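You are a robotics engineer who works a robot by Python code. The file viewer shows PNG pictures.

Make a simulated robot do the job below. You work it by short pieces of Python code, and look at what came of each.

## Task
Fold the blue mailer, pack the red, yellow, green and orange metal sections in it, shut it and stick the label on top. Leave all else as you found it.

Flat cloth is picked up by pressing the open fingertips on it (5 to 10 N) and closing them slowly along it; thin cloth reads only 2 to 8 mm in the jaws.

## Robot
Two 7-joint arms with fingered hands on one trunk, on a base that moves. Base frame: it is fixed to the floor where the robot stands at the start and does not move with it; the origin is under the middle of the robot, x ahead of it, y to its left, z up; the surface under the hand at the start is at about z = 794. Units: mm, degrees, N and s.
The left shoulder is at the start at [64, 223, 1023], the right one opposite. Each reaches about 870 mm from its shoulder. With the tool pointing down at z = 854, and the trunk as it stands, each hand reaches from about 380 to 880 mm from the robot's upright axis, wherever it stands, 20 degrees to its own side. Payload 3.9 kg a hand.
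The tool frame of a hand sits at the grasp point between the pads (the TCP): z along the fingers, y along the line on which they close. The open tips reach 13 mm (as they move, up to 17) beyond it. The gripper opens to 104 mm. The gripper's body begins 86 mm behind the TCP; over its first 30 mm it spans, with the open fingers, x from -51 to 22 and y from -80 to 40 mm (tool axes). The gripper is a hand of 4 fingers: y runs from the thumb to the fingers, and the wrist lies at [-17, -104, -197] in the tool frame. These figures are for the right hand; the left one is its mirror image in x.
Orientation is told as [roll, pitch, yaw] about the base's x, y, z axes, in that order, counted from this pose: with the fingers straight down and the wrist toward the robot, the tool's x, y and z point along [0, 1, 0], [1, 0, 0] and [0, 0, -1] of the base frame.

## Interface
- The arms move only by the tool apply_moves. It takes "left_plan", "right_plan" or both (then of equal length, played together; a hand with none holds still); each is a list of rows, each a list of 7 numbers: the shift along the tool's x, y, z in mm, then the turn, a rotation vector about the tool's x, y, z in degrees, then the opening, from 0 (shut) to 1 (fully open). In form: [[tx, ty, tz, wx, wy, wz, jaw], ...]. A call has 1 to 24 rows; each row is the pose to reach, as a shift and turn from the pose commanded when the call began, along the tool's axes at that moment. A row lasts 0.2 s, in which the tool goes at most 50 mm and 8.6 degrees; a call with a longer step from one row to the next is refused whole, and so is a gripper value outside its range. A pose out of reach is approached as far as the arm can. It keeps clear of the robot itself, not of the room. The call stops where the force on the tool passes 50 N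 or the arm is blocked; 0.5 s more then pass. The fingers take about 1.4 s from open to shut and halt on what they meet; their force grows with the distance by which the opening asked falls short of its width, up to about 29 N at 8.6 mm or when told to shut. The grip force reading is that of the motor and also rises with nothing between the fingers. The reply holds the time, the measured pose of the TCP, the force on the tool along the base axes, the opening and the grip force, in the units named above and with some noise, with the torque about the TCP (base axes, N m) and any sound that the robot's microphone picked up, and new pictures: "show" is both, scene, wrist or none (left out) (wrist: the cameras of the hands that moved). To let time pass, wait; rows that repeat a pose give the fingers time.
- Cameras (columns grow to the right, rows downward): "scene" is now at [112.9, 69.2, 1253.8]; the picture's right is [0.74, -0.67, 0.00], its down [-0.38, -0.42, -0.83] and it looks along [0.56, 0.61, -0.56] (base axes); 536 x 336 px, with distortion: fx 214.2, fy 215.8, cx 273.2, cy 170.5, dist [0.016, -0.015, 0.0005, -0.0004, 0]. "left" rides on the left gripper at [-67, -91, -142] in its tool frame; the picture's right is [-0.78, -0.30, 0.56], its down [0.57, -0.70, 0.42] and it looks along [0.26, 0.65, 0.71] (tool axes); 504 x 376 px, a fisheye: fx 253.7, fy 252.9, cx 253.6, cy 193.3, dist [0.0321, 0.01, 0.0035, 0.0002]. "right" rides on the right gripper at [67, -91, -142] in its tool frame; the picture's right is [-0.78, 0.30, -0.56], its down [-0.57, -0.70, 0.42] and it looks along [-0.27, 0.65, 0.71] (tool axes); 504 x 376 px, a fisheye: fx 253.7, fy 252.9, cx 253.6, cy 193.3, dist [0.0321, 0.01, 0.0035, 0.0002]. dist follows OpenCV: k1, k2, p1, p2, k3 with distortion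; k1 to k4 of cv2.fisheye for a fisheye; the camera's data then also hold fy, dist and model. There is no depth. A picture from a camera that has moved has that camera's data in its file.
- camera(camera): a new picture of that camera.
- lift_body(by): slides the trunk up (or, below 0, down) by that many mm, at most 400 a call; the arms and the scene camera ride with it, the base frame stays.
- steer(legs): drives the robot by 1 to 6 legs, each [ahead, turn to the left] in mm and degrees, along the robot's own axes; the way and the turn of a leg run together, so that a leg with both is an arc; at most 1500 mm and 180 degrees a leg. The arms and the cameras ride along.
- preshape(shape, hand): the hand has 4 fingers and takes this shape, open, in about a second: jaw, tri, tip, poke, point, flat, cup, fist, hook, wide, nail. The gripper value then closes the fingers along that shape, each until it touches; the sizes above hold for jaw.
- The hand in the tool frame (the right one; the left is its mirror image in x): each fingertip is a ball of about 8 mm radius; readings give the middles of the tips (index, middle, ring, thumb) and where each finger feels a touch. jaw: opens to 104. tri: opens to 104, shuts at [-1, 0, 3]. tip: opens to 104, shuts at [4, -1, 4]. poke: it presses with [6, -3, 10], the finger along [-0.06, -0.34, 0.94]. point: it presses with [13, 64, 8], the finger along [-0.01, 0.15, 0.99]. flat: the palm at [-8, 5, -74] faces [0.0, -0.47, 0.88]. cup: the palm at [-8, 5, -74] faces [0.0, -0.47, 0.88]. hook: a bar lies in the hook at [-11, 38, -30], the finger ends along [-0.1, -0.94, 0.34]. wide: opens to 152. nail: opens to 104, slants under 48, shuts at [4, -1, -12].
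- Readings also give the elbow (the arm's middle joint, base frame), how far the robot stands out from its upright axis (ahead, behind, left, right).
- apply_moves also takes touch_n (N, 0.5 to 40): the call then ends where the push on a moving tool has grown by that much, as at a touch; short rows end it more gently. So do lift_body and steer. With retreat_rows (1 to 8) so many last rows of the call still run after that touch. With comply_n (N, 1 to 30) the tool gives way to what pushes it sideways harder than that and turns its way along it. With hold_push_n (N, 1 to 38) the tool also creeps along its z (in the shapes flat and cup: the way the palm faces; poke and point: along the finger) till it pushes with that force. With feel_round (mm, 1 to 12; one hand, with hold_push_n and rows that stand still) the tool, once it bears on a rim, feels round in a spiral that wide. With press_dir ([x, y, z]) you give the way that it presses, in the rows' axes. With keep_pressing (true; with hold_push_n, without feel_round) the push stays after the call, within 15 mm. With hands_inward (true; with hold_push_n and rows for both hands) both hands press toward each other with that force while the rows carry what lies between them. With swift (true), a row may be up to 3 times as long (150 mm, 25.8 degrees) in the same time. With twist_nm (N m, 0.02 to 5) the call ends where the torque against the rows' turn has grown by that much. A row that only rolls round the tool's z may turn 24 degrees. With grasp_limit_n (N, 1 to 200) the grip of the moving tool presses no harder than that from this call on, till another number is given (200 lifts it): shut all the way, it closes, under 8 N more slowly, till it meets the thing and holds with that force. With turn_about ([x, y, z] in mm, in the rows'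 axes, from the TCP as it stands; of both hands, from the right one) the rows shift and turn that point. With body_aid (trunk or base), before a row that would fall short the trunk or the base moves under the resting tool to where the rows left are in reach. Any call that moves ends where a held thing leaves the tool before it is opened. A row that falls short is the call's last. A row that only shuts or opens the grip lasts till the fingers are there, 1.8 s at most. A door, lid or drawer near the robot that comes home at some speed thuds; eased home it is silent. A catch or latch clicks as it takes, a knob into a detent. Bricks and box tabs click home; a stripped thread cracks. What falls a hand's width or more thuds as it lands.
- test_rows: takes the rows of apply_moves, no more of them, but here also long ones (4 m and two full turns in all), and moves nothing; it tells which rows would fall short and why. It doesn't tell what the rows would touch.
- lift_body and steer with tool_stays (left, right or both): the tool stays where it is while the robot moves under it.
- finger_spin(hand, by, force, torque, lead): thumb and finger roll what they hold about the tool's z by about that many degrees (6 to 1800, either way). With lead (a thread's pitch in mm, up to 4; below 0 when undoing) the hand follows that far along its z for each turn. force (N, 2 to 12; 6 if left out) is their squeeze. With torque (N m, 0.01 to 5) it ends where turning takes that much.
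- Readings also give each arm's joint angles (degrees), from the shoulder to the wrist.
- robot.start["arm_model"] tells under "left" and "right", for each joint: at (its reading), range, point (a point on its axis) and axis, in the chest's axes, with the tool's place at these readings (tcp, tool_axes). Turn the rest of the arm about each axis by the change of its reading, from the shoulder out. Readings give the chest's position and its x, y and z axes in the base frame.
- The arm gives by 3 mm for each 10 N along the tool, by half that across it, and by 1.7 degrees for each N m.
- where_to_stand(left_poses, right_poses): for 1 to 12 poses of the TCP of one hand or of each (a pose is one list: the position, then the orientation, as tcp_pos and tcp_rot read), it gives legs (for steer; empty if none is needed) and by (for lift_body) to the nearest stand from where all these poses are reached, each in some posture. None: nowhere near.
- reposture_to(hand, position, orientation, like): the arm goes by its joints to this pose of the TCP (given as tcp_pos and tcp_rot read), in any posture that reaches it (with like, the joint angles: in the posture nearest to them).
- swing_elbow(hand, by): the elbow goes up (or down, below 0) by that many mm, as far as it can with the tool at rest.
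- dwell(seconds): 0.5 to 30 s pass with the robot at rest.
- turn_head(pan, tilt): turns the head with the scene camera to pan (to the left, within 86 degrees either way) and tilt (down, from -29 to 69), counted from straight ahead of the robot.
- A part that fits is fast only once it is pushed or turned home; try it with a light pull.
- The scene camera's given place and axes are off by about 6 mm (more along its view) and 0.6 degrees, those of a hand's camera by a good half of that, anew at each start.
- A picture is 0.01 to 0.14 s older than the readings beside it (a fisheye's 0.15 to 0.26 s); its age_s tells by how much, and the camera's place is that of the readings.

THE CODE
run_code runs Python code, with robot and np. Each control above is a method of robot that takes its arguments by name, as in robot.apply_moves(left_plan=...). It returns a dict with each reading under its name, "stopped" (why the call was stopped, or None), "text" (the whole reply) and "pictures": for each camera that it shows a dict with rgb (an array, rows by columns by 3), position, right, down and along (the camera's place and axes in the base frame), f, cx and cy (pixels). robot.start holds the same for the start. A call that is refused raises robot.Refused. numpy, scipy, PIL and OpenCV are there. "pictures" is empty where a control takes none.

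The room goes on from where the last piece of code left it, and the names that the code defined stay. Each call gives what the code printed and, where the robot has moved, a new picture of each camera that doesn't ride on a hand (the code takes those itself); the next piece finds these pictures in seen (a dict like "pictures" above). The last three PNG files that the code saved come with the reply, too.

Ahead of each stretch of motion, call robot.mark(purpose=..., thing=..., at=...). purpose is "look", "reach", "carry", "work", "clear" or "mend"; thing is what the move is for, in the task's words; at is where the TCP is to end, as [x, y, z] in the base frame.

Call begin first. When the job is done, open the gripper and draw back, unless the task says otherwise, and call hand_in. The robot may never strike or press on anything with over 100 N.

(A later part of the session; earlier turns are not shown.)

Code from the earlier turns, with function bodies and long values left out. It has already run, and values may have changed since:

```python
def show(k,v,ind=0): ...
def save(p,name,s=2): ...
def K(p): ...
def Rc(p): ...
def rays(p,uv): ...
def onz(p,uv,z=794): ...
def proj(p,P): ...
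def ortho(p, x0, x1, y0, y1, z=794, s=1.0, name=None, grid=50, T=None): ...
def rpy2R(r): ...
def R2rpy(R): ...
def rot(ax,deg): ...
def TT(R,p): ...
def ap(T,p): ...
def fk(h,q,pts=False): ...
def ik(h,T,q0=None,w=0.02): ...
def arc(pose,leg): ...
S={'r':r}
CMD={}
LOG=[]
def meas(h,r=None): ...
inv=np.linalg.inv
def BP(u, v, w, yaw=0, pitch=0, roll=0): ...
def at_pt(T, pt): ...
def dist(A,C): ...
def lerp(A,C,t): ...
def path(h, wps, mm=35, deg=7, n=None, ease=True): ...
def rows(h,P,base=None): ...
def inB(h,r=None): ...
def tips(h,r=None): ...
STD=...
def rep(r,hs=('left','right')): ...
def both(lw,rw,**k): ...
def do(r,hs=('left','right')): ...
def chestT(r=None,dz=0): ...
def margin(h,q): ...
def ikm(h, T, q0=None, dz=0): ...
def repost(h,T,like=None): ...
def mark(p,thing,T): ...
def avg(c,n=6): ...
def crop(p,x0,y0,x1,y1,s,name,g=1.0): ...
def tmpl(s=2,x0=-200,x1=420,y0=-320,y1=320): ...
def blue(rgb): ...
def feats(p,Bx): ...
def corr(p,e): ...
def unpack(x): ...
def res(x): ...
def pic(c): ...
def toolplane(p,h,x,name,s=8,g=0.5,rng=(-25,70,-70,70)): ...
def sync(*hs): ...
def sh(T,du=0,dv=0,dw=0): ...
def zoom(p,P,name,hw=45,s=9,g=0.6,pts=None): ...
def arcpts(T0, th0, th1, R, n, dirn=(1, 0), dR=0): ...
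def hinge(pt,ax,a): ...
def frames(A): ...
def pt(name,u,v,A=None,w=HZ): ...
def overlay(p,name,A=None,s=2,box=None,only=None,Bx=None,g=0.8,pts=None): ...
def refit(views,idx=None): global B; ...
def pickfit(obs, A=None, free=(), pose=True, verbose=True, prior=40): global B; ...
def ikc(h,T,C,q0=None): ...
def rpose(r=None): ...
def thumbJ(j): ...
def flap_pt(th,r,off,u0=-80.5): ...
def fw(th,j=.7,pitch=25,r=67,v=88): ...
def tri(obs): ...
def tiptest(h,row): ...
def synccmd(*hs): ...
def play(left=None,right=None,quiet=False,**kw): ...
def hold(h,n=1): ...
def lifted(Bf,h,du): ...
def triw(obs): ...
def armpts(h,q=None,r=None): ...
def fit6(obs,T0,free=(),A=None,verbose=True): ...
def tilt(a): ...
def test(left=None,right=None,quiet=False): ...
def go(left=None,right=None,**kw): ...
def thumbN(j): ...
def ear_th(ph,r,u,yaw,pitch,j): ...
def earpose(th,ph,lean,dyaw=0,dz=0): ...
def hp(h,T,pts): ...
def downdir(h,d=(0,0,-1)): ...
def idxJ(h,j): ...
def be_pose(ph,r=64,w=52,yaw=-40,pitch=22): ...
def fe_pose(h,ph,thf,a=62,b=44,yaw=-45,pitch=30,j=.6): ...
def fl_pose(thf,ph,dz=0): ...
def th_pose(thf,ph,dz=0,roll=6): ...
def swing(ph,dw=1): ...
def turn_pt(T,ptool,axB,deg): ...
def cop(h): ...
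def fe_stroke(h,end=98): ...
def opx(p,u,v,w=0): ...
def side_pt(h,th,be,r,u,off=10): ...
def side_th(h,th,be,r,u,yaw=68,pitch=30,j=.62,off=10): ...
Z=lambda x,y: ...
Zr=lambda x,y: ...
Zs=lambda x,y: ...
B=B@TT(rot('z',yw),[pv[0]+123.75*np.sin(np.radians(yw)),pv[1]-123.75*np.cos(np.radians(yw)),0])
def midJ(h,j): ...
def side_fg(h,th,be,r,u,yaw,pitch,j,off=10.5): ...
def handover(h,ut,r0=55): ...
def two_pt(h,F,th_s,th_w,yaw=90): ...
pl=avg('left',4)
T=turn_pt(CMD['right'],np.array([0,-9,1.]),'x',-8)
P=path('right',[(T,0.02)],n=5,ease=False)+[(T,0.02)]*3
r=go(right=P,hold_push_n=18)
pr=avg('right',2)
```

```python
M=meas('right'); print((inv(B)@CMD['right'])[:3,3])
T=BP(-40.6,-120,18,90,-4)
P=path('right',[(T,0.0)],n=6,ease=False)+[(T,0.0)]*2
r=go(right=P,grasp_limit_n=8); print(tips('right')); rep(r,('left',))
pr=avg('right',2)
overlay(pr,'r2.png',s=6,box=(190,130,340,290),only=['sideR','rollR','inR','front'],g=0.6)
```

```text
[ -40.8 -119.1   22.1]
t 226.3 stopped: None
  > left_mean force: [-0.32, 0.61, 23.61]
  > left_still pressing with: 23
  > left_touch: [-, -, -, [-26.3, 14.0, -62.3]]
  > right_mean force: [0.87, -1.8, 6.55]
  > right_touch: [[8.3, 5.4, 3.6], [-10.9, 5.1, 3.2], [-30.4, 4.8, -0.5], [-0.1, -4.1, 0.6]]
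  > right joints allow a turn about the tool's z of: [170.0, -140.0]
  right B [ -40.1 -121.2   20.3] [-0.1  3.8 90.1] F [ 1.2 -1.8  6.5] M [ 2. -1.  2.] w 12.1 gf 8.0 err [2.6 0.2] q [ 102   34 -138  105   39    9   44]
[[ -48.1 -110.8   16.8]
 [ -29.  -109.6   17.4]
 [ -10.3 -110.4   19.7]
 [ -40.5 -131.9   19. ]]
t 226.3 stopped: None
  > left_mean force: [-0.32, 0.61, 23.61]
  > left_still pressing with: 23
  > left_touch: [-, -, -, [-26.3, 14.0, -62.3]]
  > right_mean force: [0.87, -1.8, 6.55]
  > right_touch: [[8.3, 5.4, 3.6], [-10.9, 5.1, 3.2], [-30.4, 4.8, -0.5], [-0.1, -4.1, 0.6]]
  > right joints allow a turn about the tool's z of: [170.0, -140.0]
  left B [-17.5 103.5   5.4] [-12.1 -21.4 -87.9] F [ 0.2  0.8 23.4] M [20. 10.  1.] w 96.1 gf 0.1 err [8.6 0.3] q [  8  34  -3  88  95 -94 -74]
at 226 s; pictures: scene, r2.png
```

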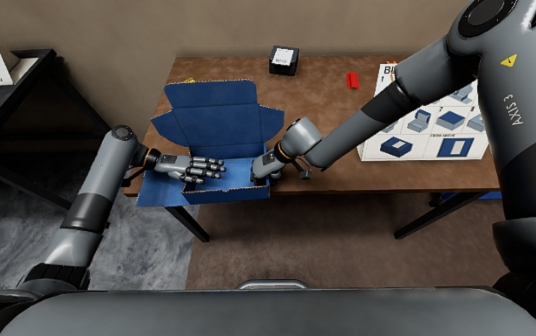

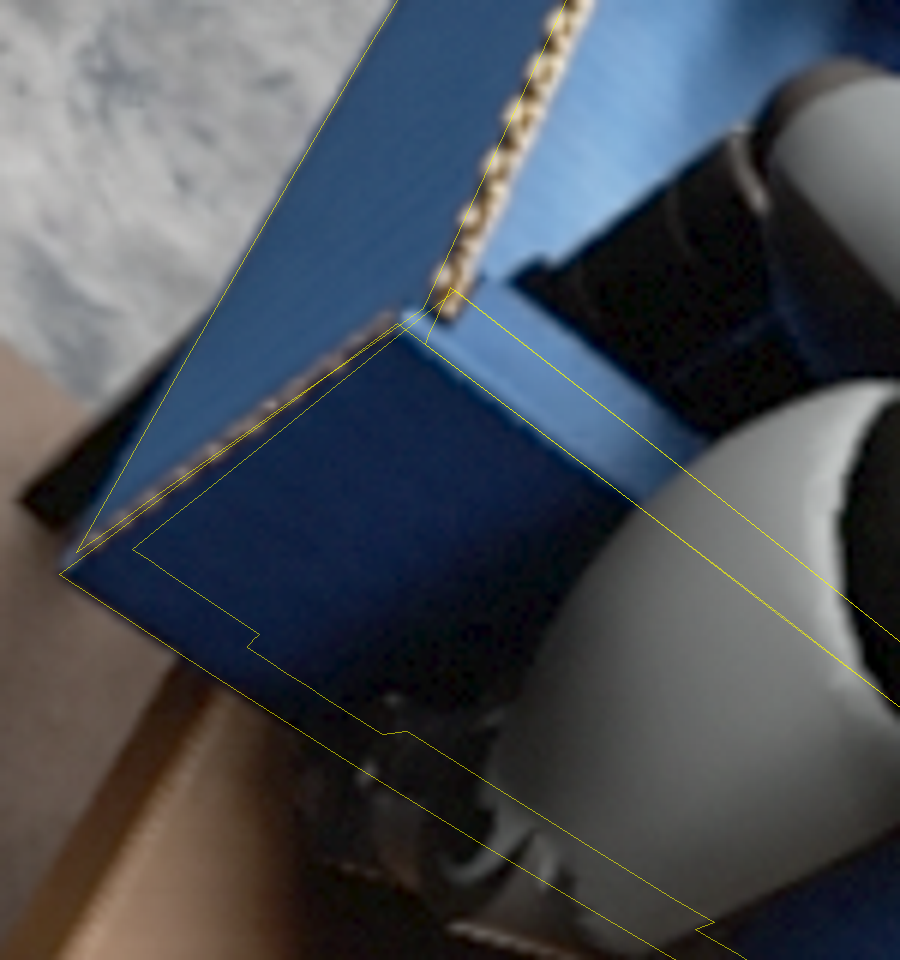

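```python
T=BP(-40.3,-117,24,90,0)
P=path('right',[(T,0.2)],n=3,ease=False)+[(T,0.2)]*1
r=go(right=P,grasp_limit_n=200); print(tips('right')); rep(r,('left',))
pr=avg('right',2); pl=avg('left',3)
overlay(pr,'r2.png',s=6,box=(190,130,340,290),only=['sideR','rollR','inR','front'],g=0.6)
overlay(pl,'l.png',s=8,box=(200,60,320,170),only=['sideR','rollR','inR','front'],g=0.5)
```

```text
t 228.3 stopped: None
  > left_still pressing with: 23
  > left_touch: [-, -, -, [-28.1, 15.0, -62.7]]
  > right_touch: [[7.5, 8.9, 3.1], [-11.0, 9.6, 4.4], -, [-1.0, -6.3, 1.6]]
  > right joints allow a turn about the tool's z of: [170.0, -140.0]
  right B [ -39.2 -117.7   22.3] [-0.1  0.  90.2] F [0.3 0.9 0.8] M [ 3. -0.  4.] w 20.5 gf 0.0 err [2.2 0.2] q [  98   37 -135  106   38   10   41]
[[ -46.8 -101.9   18.8]
 [ -27.7 -101.6   19.4]
 [  -8.2 -101.5   23.2]
 [ -39.2 -132.9   20.1]]
t 228.3 stopped: None
  > left_still pressing with: 23
  > left_touch: [-, -, -, [-28.1, 15.0, -62.7]]
  > right_touch: [[7.5, 8.9, 3.1], [-11.0, 9.6, 4.4], -, [-1.0, -6.3, 1.6]]
  > right joints allow a turn about the tool's z of: [170.0, -140.0]
  left B [-17.2 103.7   5.4] [-12.1 -21.5 -88. ] F [ 0.2  0.4 24.5] M [22.  6.  5.] w 96.1 gf 0.2 err [8.7 0.3] q [  8  34  -3  88  95 -94 -74]
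at 228 s; pictures: scene, r2.png, l.png
```

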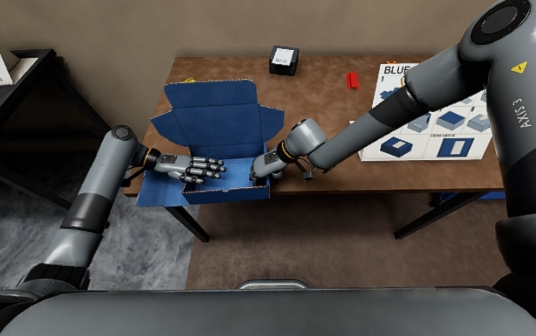

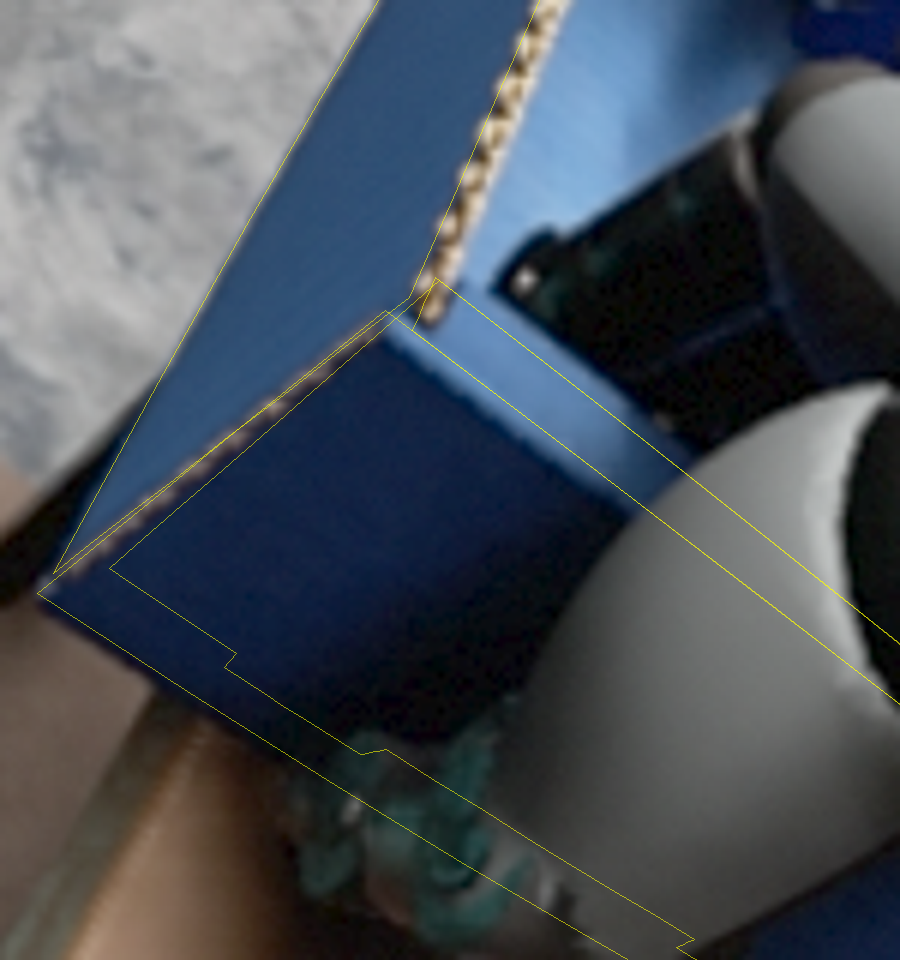

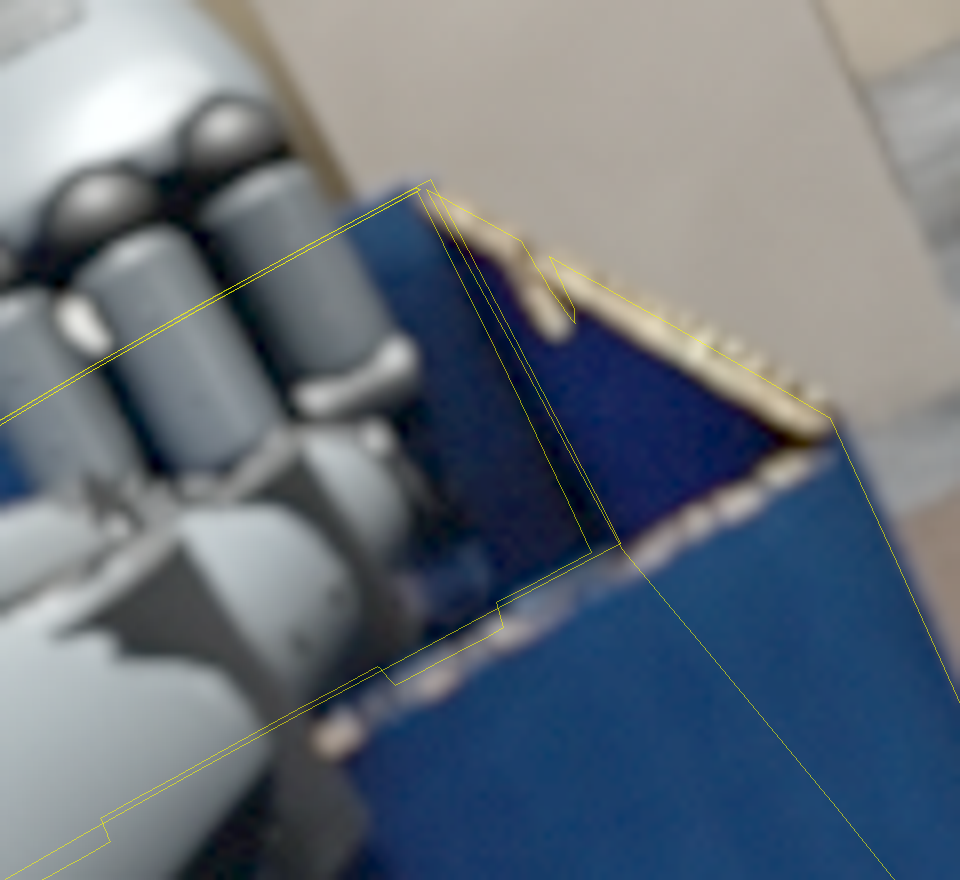

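```python
n=np.array([0,-0.47,0.88]); p0=np.array([-8,5,-74.])
TP=np.array([[8,11,3],[-11,11,3],[-30,11.5,-0.5],[0,-10,1.5]])
for pitch in (10,18,24,30):
  for roll in (-10,0,8,15):
    T=inv(B)@BP(0,0,0,90,pitch,roll); R=T[:3,:3]
    tw=(TP@R.T)
    # palm plane at the wall's inner edge (v=+4 from TCP), at the palm's two sides
    out=[]
    for x in (-42,-8,18):
        A_=np.array([n,R[1],[1,0,0]]); q=np.linalg.solve(A_,[n@p0,4,x]); out.append((round((R@q)[2],1),round(q[1])))
    low=min(o[0] for o in out); wt=80.5-low
    print(pitch,roll,'palm',out,'TCP w',round(wt,1),'clear fingers',np.round(wt+tw[:3,2]-11,1),'thumb',round(wt+tw[3,2]-8,1))
```

```text
10 -10 palm [(np.float64(75.7), 17), (np.float64(70.2), 16), (np.float64(66.0), 15)] TCP w 14.5 clear fingers [ 1.1  4.4 11.1] thumb 3.3
10 0 palm [(np.float64(69.8), 16), (np.float64(69.8), 16), (np.float64(69.8), 16)] TCP w 10.7 clear fingers [-1.3 -1.3  2.2] thumb -0.5
10 8 palm [(np.float64(63.8), 15), (np.float64(68.2), 16), (np.float64(71.6), 16)] TCP w 16.7 clear fingers [5.8 3.2 4.1] thumb 5.5
10 15 palm [(np.float64(57.6), 14), (np.float64(65.8), 15), (np.float64(72.0), 16)] TCP w 22.9 clear fingers [13.   8.2  6.7] thumb 11.7
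18 -10 palm [(np.float64(73.7), 27), (np.float64(68.4), 25), (np.float64(64.3), 24)] TCP w 16.2 clear fingers [ 4.5  7.6 14.2] thumb 3.7
18 0 palm [(np.float64(68.0), 25), (np.float64(68.0), 25), (np.float64(68.0), 25)] TCP w 12.5 clear fingers [2.  2.  5.5] thumb -0.0
18 8 palm [(np.float64(62.2), 23), (np.float64(66.4), 24), (np.float64(69.7), 25)] TCP w 18.3 clear fingers [8.9 6.4 7.4] thumb 5.8
18 15 palm [(np.float64(56.2), 21), (np.float64(64.2), 24), (np.float64(70.2), 26)] TCP w 24.3 clear fingers [15.9 11.2  9.9] thumb 11.8
24 -10 palm [(np.float64(73.2), 33), (np.float64(67.9), 31), (np.float64(63.9), 30)] TCP w 16.6 clear fingers [ 6.1  9.1 15.5] thumb 3.2
24 0 palm [(np.float64(67.5), 31), (np.float64(67.5), 31), (np.float64(67.5), 31)] TCP w 13.0 clear fingers [3.7 3.7 7.1] thumb -0.4
24 8 palm [(np.float64(61.8), 29), (np.float64(66.0), 31), (np.float64(69.2), 32)] TCP w 18.7 clear fingers [10.5  8.1  9. ] thumb 5.3
24 15 palm [(np.float64(56.0), 26), (np.float64(63.9), 30), (np.float64(69.8), 32)] TCP w 24.5 clear fingers [17.2 12.7 11.5] thumb 11.1
30 -10 palm [(np.float64(73.5), 40), (np.float64(68.3), 38), (np.float64(64.3), 36)] TCP w 16.2 clear fingers [ 6.9  9.8 15.9] thumb 1.9
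30 0 palm [(np.float64(67.8), 37), (np.float64(67.8), 37), (np.float64(67.8), 37)] TCP w 12.7 clear fingers [4.6 4.6 7.9] thumb -1.6
30 8 palm [(np.float64(62.1), 35), (np.float64(66.3), 37), (np.float64(69.5), 38)] TCP w 18.4 clear fingers [11.3  9.  10. ] thumb 4.1
30 15 palm [(np.float64(56.4), 32), (np.float64(64.2), 36), (np.float64(70.2), 39)] TCP w 24.1 clear fingers [17.9 13.6 12.5] thumb 9.8
at 228 s; pictures: none, as the robot has not moved
```

```python
T=BP(-38,-120,25,90,15,10)
P=path('right',[(T,0.0)],n=5)
r=go(right=P,grasp_limit_n=10); print(tips('right'))
if not r['stopped']:
    r=play(right=hold('right',9),hold_push_n=24,press_dir=downdir('right')); print(tips('right')); rep(r,('left',))
pr=avg('right',2); pl=avg('left',3)
overlay(pr,'r2.png',s=6,box=(190,130,340,290),only=['sideR','rollR','inR','front'],g=0.6)
overlay(pl,'l.png',s=8,box=(200,60,320,170),only=['sideR','rollR','inR','front'],g=0.5)
```

```text
t 229.8 stopped: None
  > left_still pressing with: 23
  > left_touch: [-, -, -, [-27.3, 15.3, -62.1]]
  > right_touch: [[7.5, 6.7, 1.4], [-11.4, 5.9, 1.3], [-29.6, 6.0, -1.3], [0.6, -4.8, 3.4]]
  > right joints allow a turn about the tool's z of: [190.0, -220.0]
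  right B [ -37.8 -120.8   24.3] [  9.7 -14.9  90. ] F [-0.9 -2.  -0.7] M [-5. -4.  4.] w 13.0 gf 9.7 err [1.1 0.3] q [  91   38 -136   94   35   34   44]
[[ -46.3 -107.2   26.6]
 [ -27.5 -107.    23.2]
 [  -8.5 -107.8   21.8]
 [ -38.7 -130.4   19.7]]
t 231.8 stopped: None
  > left_mean force: [1.89, 1.48, 22.09]
  > left_still pressing with: 23
  > left_touch: [-, -, -, [-26.6, 14.6, -63.0]]
  > right_mean force: [0.36, -4.79, 15.84]
  > right_touch: [[10.8, 21.8, -61.1], [-11.4, 4.8, 0.6], [-34.6, 22.2, -69.4], [-0.7, -4.4, 4.0]]
  > right joints allow a turn about the tool's z of: [190.0, -210.0]
  right B [ -34.9 -120.7   15.7] [  9.2 -14.8  90.3] F [-0.9 -6.4 22.9] M [-49. -13.   7.] w 12.2 gf 9.7 err [11.7  0.8] q [  90   37 -136   92   35   34   44]
[[ -43.  -108.5   17.6]
 [ -25.6 -108.1   14. ]
 [  -5.6 -108.5   13.6]
 [ -35.3 -129.7   11. ]]
t 231.8 stopped: None
  > left_mean force: [1.89, 1.48, 22.09]
  > left_still pressing with: 23
  > left_touch: [-, -, -, [-26.6, 14.6, -63.0]]
  > right_mean force: [0.36, -4.79, 15.84]
  > right_touch: [[10.8, 21.8, -61.1], [-11.4, 4.8, 0.6], [-34.6, 22.2, -69.4], [-0.7, -4.4, 4.0]]
  > right joints allow a turn about the tool's z of: [190.0, -210.0]
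  left B [-17.7 102.5   6.4] [-12.2 -21.5 -88. ] F [ 2.6  0.6 23.3] M [11. 23. -1.] w 96.1 gf 0.2 err [9.7 0.3] q [  8  34  -3  88  95 -94 -74]
at 232 s; pictures: scene, r2.png, l.png
```

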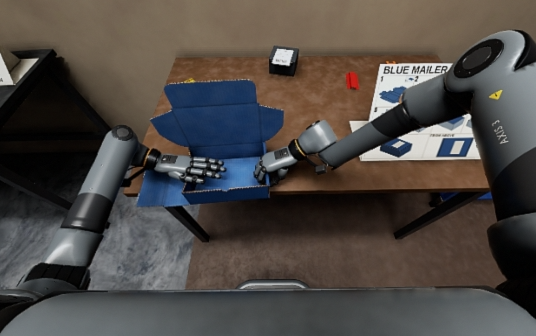

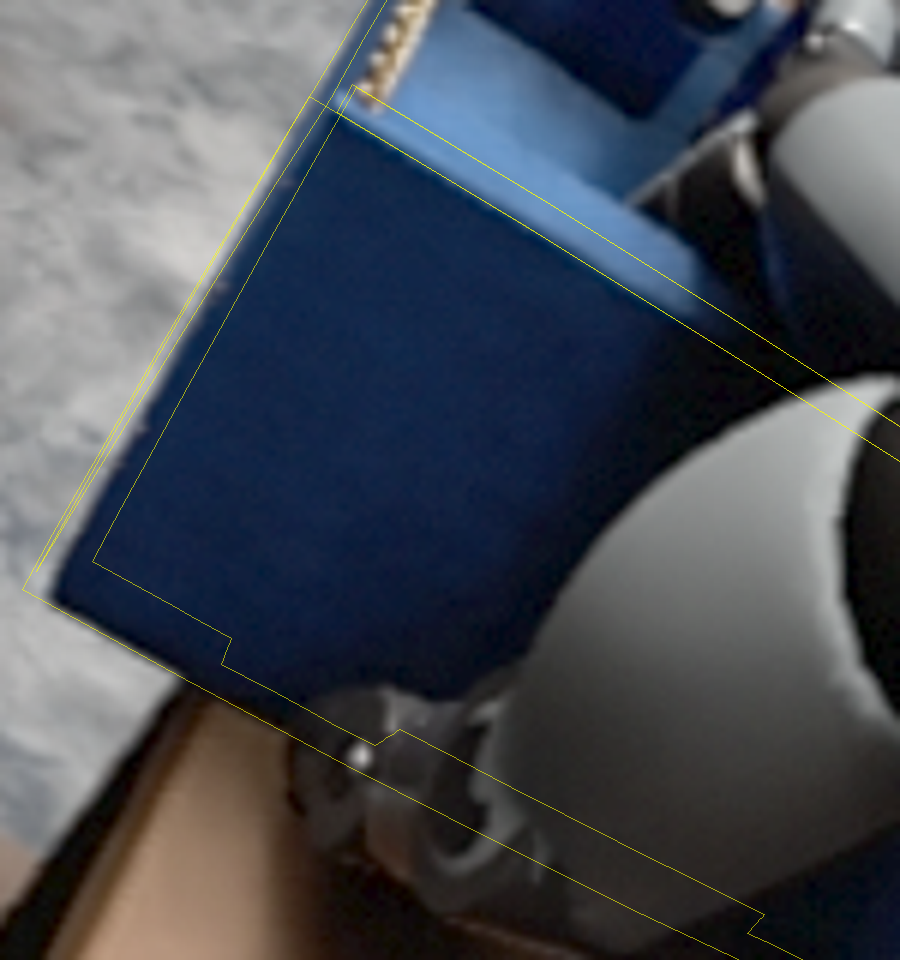

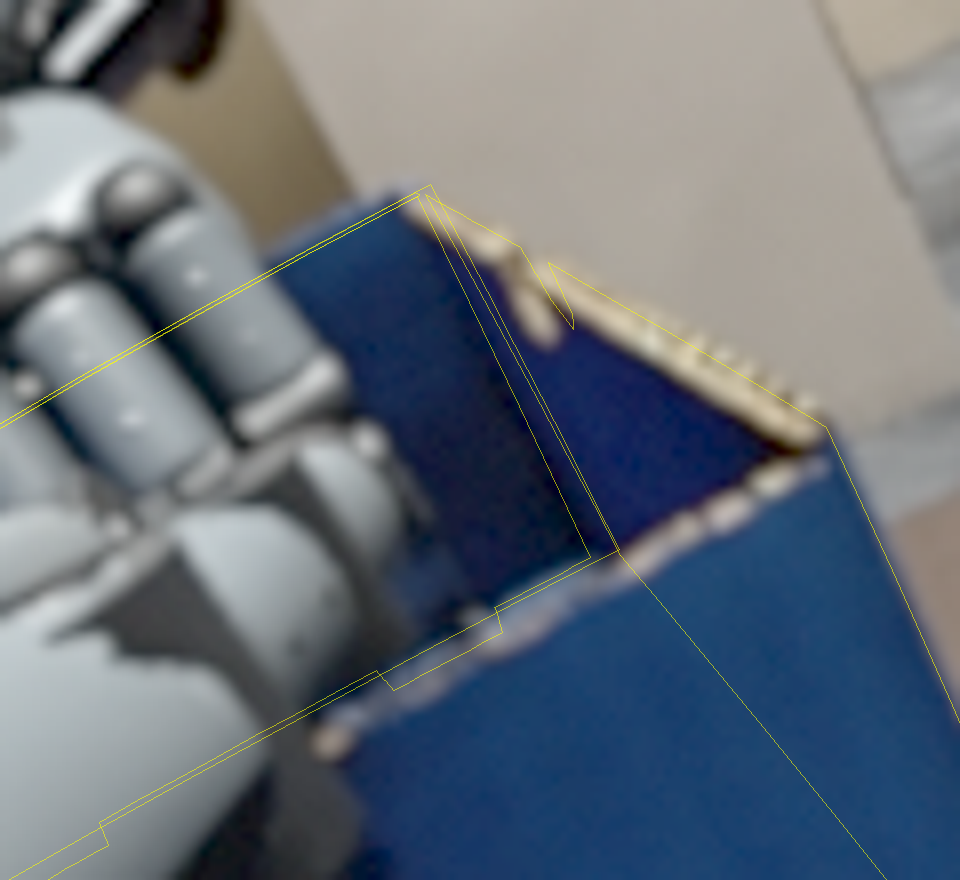

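```python
def touches(h,r=None):
    r=r or S['r']; out=[]
    for l in r['text'].split('\n'):
        if l.startswith(h+'_touch'):
            import re
            for i,m in enumerate(re.findall(r'\[[-\d., ]+\d\]|-(?=[,\]])',l.split(':',1)[1].strip()[1:])):
                if m!='-': out.append((i,np.round(ap(inv(B)@meas(h,r),np.array(eval(m))),1)))
    return out
print(touches('right')); print(cop('right'))
r=play(right=hold('right',7),hold_push_n=30,press_dir=downdir('right'),grasp_limit_n=200); print(tips('right')); print(touches('right')); rep(r,('left',))
```

```text
[(0, array([ -35.8, -115.4,   81.2])), (1, array([ -23.8, -115.4,   14.6])), (2, array([  10.3, -115.1,   82.2])), (3, array([ -34.8, -123.9,   10.6]))]
[ -32.4 -168.9]
t 233.4 stopped: None
  > left_mean force: [2.84, 2.27, 21.54]
  > left_still pressing with: 23
  > left_touch: [-, -, -, [-25.7, 14.2, -62.8]]
  > right_mean force: [0.96, -7.55, 28.97]
  > right_touch: [[7.9, 6.1, 1.8], [-13.3, 5.5, 6.3], [-33.9, 7.7, 5.7], [0.7, -4.8, 1.3]]
  > right joints allow a turn about the tool's z of: [190.0, -210.0]
  right B [ -34.8 -120.7   15.3] [  9.1 -14.7  90.5] F [-2.4 -7.2 28.9] M [-60. -17.  23.] w 10.7 gf 29.2 err [14.6  0.9] q [  89   37 -136   92   34   34   44]
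[[ -43.1 -109.6   16.2]
 [ -24.  -108.8   14.6]
 [  -5.5 -108.5   13.2]
 [ -35.7 -130.2   12.5]]
[(0, array([ -42.9, -114.7,   16.3])), (1, array([ -22.7, -113.2,    8.6])), (2, array([  -2.3, -110.2,    6.6])), (3, array([ -35.7, -125.1,   12.9]))]
t 233.4 stopped: None
  > left_mean force: [2.84, 2.27, 21.54]
  > left_still pressing with: 23
  > left_touch: [-, -, -, [-25.7, 14.2, -62.8]]
  > right_mean force: [0.96, -7.55, 28.97]
  > right_touch: [[7.9, 6.1, 1.8], [-13.3, 5.5, 6.3], [-33.9, 7.7, 5.7], [0.7, -4.8, 1.3]]
  > right joints allow a turn about the tool's z of: [190.0, -210.0]
  left B [-18.  102.3   6.4] [-12.3 -21.5 -87.9] F [ 3.6  1.  21.3] M [17. 30. -3.] w 96.1 gf 0.1 err [9.7 0.2] q [  8  34  -3  87  95 -94 -74]
at 233 s; pictures: scene
```

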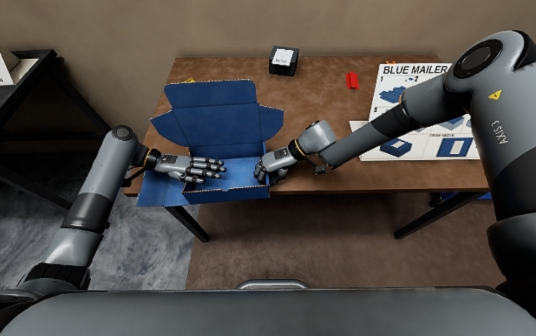

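```python
print(touches('left')); print(B[:3,3])
pl=avg('left',6); ps=avg('scene',6)
crop(pl,240,195,350,275,9,'l.png',0.8)
ortho(pl,-90,30,100,150,3,8,'o.png',10,B)
overlay(ps,'s.png',s=8,box=(220,140,300,215),only=['base'])
print(ap(inv(B),pl['position']),ap(inv(B),ps['position']))
```

```text
[(3, array([-30.1, 113.2,  73.8]))]
[366.8 438.7 792.9]
[-54.7 246.2 116.2] [-366.6 -111.   620.7]
at 233 s; pictures: l.png, o.png, s.png
```

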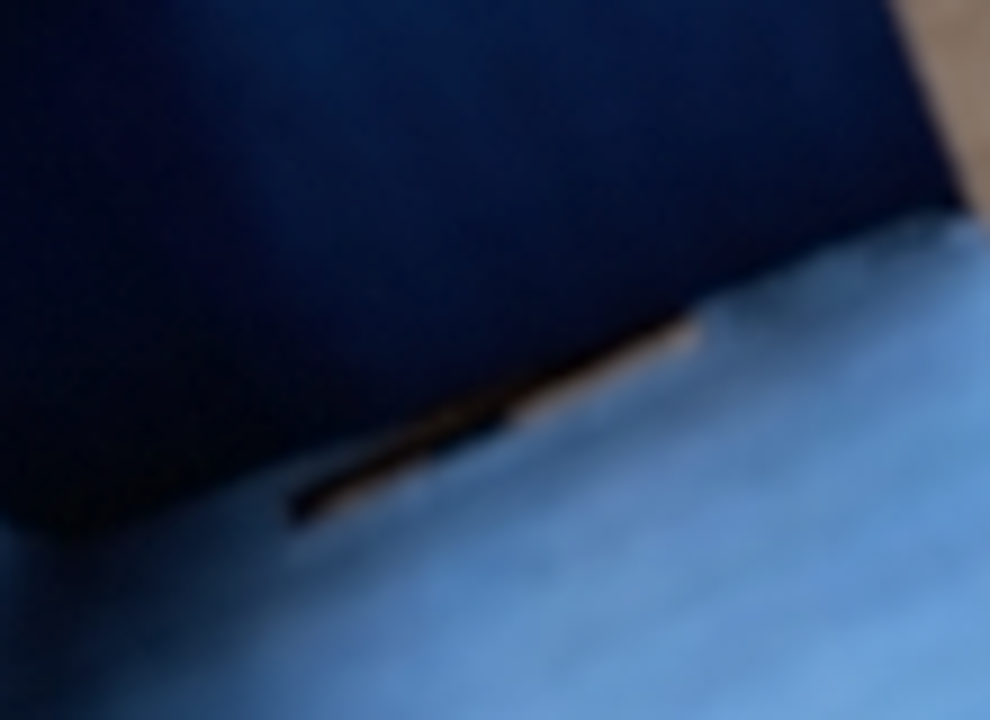

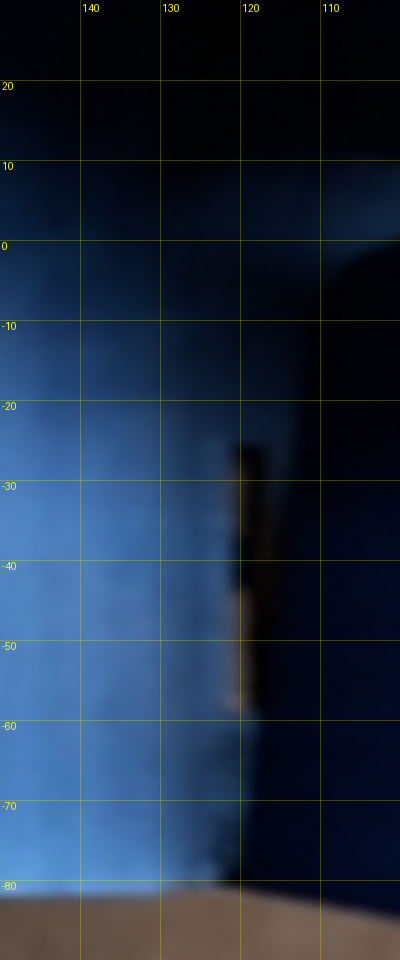

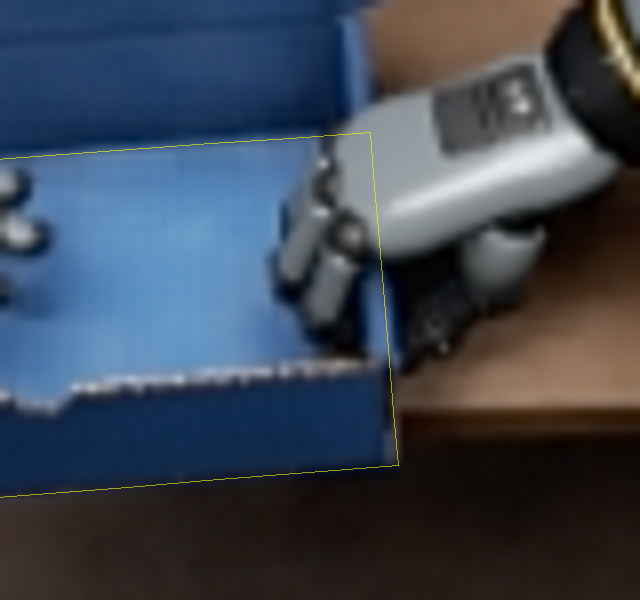

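```python
T=BP(-26,-120.8,23,90,16,-8)
print(ap(inv(B)@T,np.array([[10.8,21.8,-61.1],[8,11,3],[-11,11,3],[-30,12,-.5],[0,-10,2]])))
P=path('right',[(T,0.0)],n=6)
r=go(right=P,grasp_limit_n=6); print(tips('right'),touches('right'))
if not r['stopped']:
    r=play(right=hold('right',10),hold_push_n=34,press_dir=downdir('right')); print(tips('right'),touches('right')); rep(r,('left',))
pr=avg('right',2); pl=avg('left',3)
overlay(pr,'r2.png',s=4,box=(160,100,400,320),only=['sideR','rollR','inR','front'],g=0.6)
overlay(pl,'l.png',s=8,box=(200,60,320,170),only=['sideR','rollR','inR','front'],g=0.5)
```

```text
[[ -45.2 -116.1   85.7]
 [ -33.5 -109.1   22.1]
 [ -14.7 -109.8   24.6]
 [   3.6 -110.6   30.8]
 [ -25.7 -129.9   18.3]]
t 235.1 stopped: None
  > left_still pressing with: 23
  > left_touch: [-, -, -, [-27.3, 16.0, -62.7]]
  > right_touch: [[11.1, 21.9, -59.6], [-11.6, 5.7, 2.2], [-30.7, 7.9, -0.1], [0.3, -4.8, 4.3]]
  > right joints allow a turn about the tool's z of: [140.0, -160.0]
  right B [ -25.6 -120.9   22.3] [ -7.5 -15.5  89.9] F [-0.8  4.2 -3.5] M [-36.  19.  -6.] w 10.8 gf 5.3 err [0.8 0.7] q [  76   52 -117  106   33   11   22]
[[ -33.  -108.6   21.4]
 [ -13.9 -107.8   22.8]
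 [   5.  -108.1   29.2]
 [ -26.7 -132.4   16.7]] [(0, array([ -44.4, -115.1,   83.7])), (1, array([ -13.8, -115.3,   23.2])), (2, array([   4.8, -114.5,   28.3])), (3, array([ -25.4, -124.4,   16.8]))]
t 237.2 stopped: None
  > left_mean force: [2.2, 1.86, 21.8]
  > left_still pressing with: 23
  > left_touch: [-, -, -, [-26.0, 15.5, -63.4]]
  > right_mean force: [-1.26, -4.22, 24.35]
  > right_touch: [[10.8, 21.1, -63.3], [-12.2, 6.7, 2.2], [-31.2, 10.0, -0.8], [2.7, -9.1, 8.5]]
  > right joints allow a turn about the tool's z of: [130.0, -160.0]
  right B [ -26.5 -120.6   17. ] [ -8.5 -15.7  90.1] F [-4.2 -6.9 34. ] M [-76.  24.  -4.] w 12.1 gf 5.9 err [17.2  0.6] q [  74   51 -116  104   33   11   22]
[[ -33.8 -108.3   16. ]
 [ -14.7 -107.5   17.7]
 [   4.  -107.8   24.5]
 [ -27.1 -130.5   14.1]] [(0, array([ -46.5, -116.8,   81.4])), (1, array([ -14.1, -114.1,   18.4])), (2, array([   4.3, -112.4,   24.9])), (3, array([ -27.9, -127. ,    6. ]))]
t 237.2 stopped: None
  > left_mean force: [2.2, 1.86, 21.8]
  > left_still pressing with: 23
  > left_touch: [-, -, -, [-26.0, 15.5, -63.4]]
  > right_mean force: [-1.26, -4.22, 24.35]
  > right_touch: [[10.8, 21.1, -63.3], [-12.2, 6.7, 2.2], [-31.2, 10.0, -0.8], [2.7, -9.1, 8.5]]
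  > right joints allow a turn about the tool's z of: [130.0, -160.0]
  left B [-17.8 105.5   5.6] [-12.3 -21.5 -87.9] F [ 3.4  1.  21.4] M [19. 32.  2.] w 96.1 gf 0.0 err [8.7 0.2] q [  8  34  -3  87  95 -94 -74]
at 237 s; pictures: scene, r2.png, l.png
```

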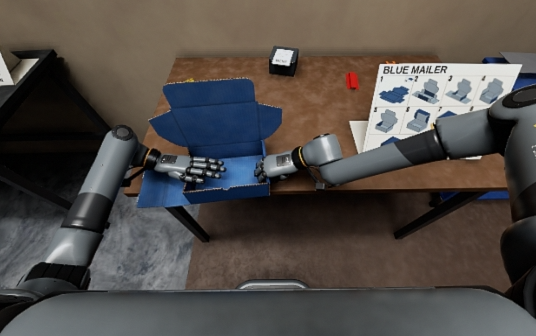

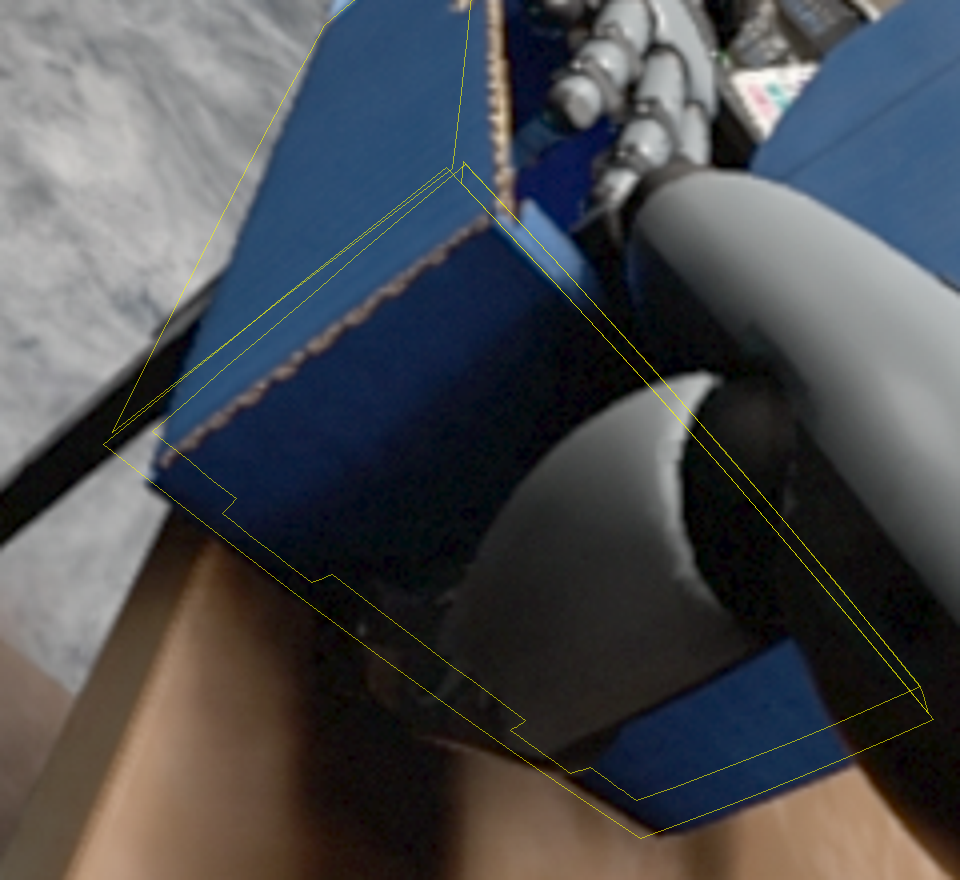

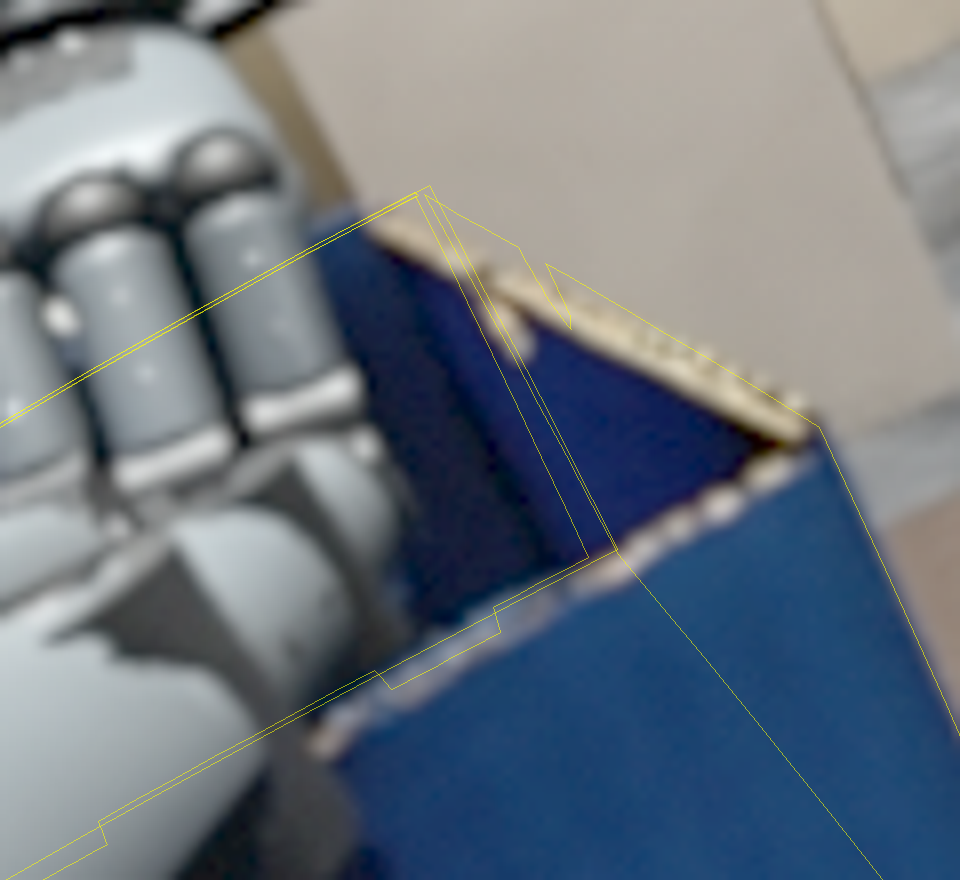

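```python
import re
def parse(t):
    d={}
    for l in t.split('\n'):
        if ':' in l:
            k,v=l.split(':',1); d[k.strip()]=v.strip()
    return d
for t in LOG:
    d=parse(t)
    for h in ('left','right'):
        if h+'_touch' in d and h+'_tcp_pos' in d:
            p=np.array(eval(d[h+'_tcp_pos'])); R=rpy2R(eval(d[h+'_tcp_rot'])); ft=np.array(eval(d[h+'_fingertips']))
            for i,m in enumerate(re.findall(r'\[[-\d., ]+\d\]|-(?=[,\]])',d[h+'_touch'][1:])):
                if m!='-':
                    q=R@np.array(eval(m))+p; c=R@ft[i]+p
                    if q[2]<803: print(d['clock'],h,d[h+'_shape'],i,np.round(q,1),'centre z',round(c[2],1),'off',np.round(q-c,1),d[h+'_ft_force'])
```

```text
27.5 left jaw 1 [537.2 405.1 795.4] centre z 803.8 off [-0.7 -0.7 -8.4] [-2.0, -0.1, 11.8]
27.5 left jaw 3 [471.7 459.6 795.3] centre z 804.4 off [-6.4  1.8 -9. ] [-2.0, -0.1, 11.8]
29.8 left jaw 1 [537.2 406.5 794.7] centre z 803.8 off [-0.6  0.6 -9.1] [-2.8, 0.6, 11.5]
29.8 left jaw 3 [470.7 459.4 795.8] centre z 804.4 off [-6.9  1.5 -8.7] [-2.8, 0.6, 11.5]
32.5 left jaw 1 [538.8 405.3 794.5] centre z 804.0 off [-0.  -0.8 -9.5] [0.7, 1.8, 12.8]
32.5 left jaw 3 [471.9 459.  795.8] centre z 805.0 off [-7.4  1.9 -9.2] [0.7, 1.8, 12.8]
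32.5 right nail 3 [436.5 227.7 795.7] centre z 803.3 off [ 6.   0.5 -7.6] [-3.6, -3.5, 2.0]
35.7 left jaw 0 [517.2 392.5 796.4] centre z 804.1 off [-2.4 -3.5 -7.7] [-0.7, 0.9, 11.3]
35.7 left jaw 3 [474.1 456.6 796.3] centre z 805.6 off [-6.1  1.4 -9.3] [-0.7, 0.9, 11.3]
38.6 left jaw 0 [398.8 368.9 796.7] centre z 805.9 off [-2.3 -4.  -9.2] [3.4, -0.2, 9.2]
38.6 left jaw 1 [417.9 384.9 797.1] centre z 806.0 off [-1.6  0.8 -8.9] [3.4, -0.2, 9.2]
38.6 left jaw 3 [367.1 450.2 797.2] centre z 805.9 off [-4.   3.4 -8.8] [3.4, -0.2, 9.2]
51.1 right nail 0 [482.7 379.1 796.1] centre z 802.0 off [-2.3  1.8 -5.9] [0.0, -3.5, 15.5]
51.1 right nail 3 [532.7 276.4 795.5] centre z 803.7 off [-0.6  0.4 -8.2] [0.0, -3.5, 15.5]
54.7 right nail 0 [483.3 379.3 797.8] centre z 801.5 off [-1.3  1.6 -3.8] [-0.5, 1.5, 13.8]
54.7 right nail 3 [532.3 275.2 797. ] centre z 804.6 off [-0.3 -0.4 -7.6] [-0.5, 1.5, 13.8]
55.6 right nail 0 [480.2 380.9 797. ] centre z 801.4 off [-4.4  3.5 -4.4] [-0.2, 0.8, 19.3]
55.6 right nail 3 [533.4 275.5 797.2] centre z 804.7 off [ 1.1 -0.2 -7.5] [-0.2, 0.8, 19.3]
58.1 right nail 0 [482.6 380.8 796.6] centre z 802.6 off [-4.3  2.1 -6. ] [1.0, -1.7, 22.0]
58.1 right nail 3 [535.5 274.  795.9] centre z 803.9 off [ 0.2 -0.2 -7.9] [1.0, -1.7, 22.0]
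60.7 right nail 0 [479.9 382.3 795.5] centre z 802.7 off [-5.3  3.8 -7.2] [0.2, 1.4, 22.1]
60.7 right nail 3 [533.5 276.7 796.9] centre z 804.1 off [ 0.7  0.8 -7.2] [0.2, 1.4, 22.1]
62.1 right nail 0 [511.4 392.8 797. ] centre z 804.7 off [-4.6  3.9 -7.7] [-1.6, -4.8, 14.7]
63.6 right nail 0 [510.  397.7 798.2] centre z 803.9 off [-6.2  3.5 -5.7] [2.6, -6.6, 20.1]
66.5 right nail 0 [512.6 398.1 797.8] centre z 803.4 off [-5.4  2.3 -5.6] [2.9, -2.5, 19.2]
68.7 right nail 0 [512.2 397.  797.4] centre z 802.9 off [-4.7  4.2 -5.5] [1.1, -1.6, 23.9]
71.5 right nail 0 [512.  398.6 797. ] centre z 802.5 off [-5.8  3.2 -5.5] [1.7, -5.1, 21.9]
88.5 left jaw 1 [413.  412.2 797.1] centre z 805.5 off [ 0.  -4.5 -8.4] [-2.9, 1.0, 17.0]
88.5 left jaw 3 [329.3 501.6 796.1] centre z 803.5 off [ 1.2 -0.4 -7.4] [-2.9, 1.0, 17.0]
97.0 left jaw 1 [414.1 411.6 796.9] centre z 806.3 off [ 0.6 -4.  -9.4] [-3.8, 1.5, 17.2]
97.0 left jaw 3 [324.1 500.9 798.2] centre z 805.8 off [-6.9  2.9 -7.6] [-3.8, 1.5, 17.2]
102.6 left jaw 1 [414.1 412.4 797.5] centre z 806.5 off [ 0.7 -3.7 -9. ] [-5.1, 1.0, 18.0]
102.6 left jaw 3 [324.2 501.7 797.4] centre z 805.9 off [-5.4  1.9 -8.5] [-5.1, 1.0, 18.0]
107.8 left jaw 1 [414.1 411.5 797.1] centre z 805.7 off [ 1.2 -3.8 -8.5] [-2.9, 2.1, 17.9]
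107.8 left jaw 3 [324.1 501.2 797.8] centre z 805.5 off [-6.7  3.2 -7.7] [-2.9, 2.1, 17.9]
113.2 left jaw 1 [414.  411.5 797.3] centre z 806.3 off [ 1.  -3.9 -9. ] [-3.5, 0.7, 17.9]
113.2 left jaw 3 [323.9 500.4 796.9] centre z 805.5 off [-7.   2.4 -8.6] [-3.5, 0.7, 17.9]
114.7 left jaw 1 [414.3 412.5 797.3] centre z 806.4 off [ 0.7 -3.4 -9. ] [-2.0, 1.3, 18.8]
114.7 left jaw 3 [323.9 501.  797.1] centre z 805.4 off [-6.8  3.  -8.3] [-2.0, 1.3, 18.8]
121.1 left jaw 1 [414.  412.2 797.3] centre z 804.7 off [ 0.2 -4.2 -7.5] [-0.7, 1.8, 19.2]
121.1 left jaw 3 [323.3 501.6 797.6] centre z 804.7 off [-6.9  2.5 -7.1] [-0.7, 1.8, 19.2]
233.4 right jaw 1 [391.2 325.8 801.5] centre z 807.5 off [ 3.  -3.5 -6. ] [0.7, -7.5, 28.9]
233.4 right jaw 2 [408.7 336.7 799.5] centre z 806.2 off [ 3.6 -0.3 -6.6] [0.7, -7.5, 28.9]
237.2 right jaw 3 [392.  311.1 799. ] centre z 807.0 off [-2.2  2.9 -8.1] [-1.1, -8.0, 34.0]
at 237 s; pictures: none, as the robot has not moved
```

```python
pr=avg('right',8); pl=avg('left',4); ps=avg('scene',4)
crop(pr,180,130,330,300,6,'r.png',0.4)
crop(pr,260,120,320,190,14,'r2.png',0.5)
crop(pr,260,240,400,320,7,'r3.png',0.45)
```

```text
at 237 s; pictures: r.png, r2.png, r3.png
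```

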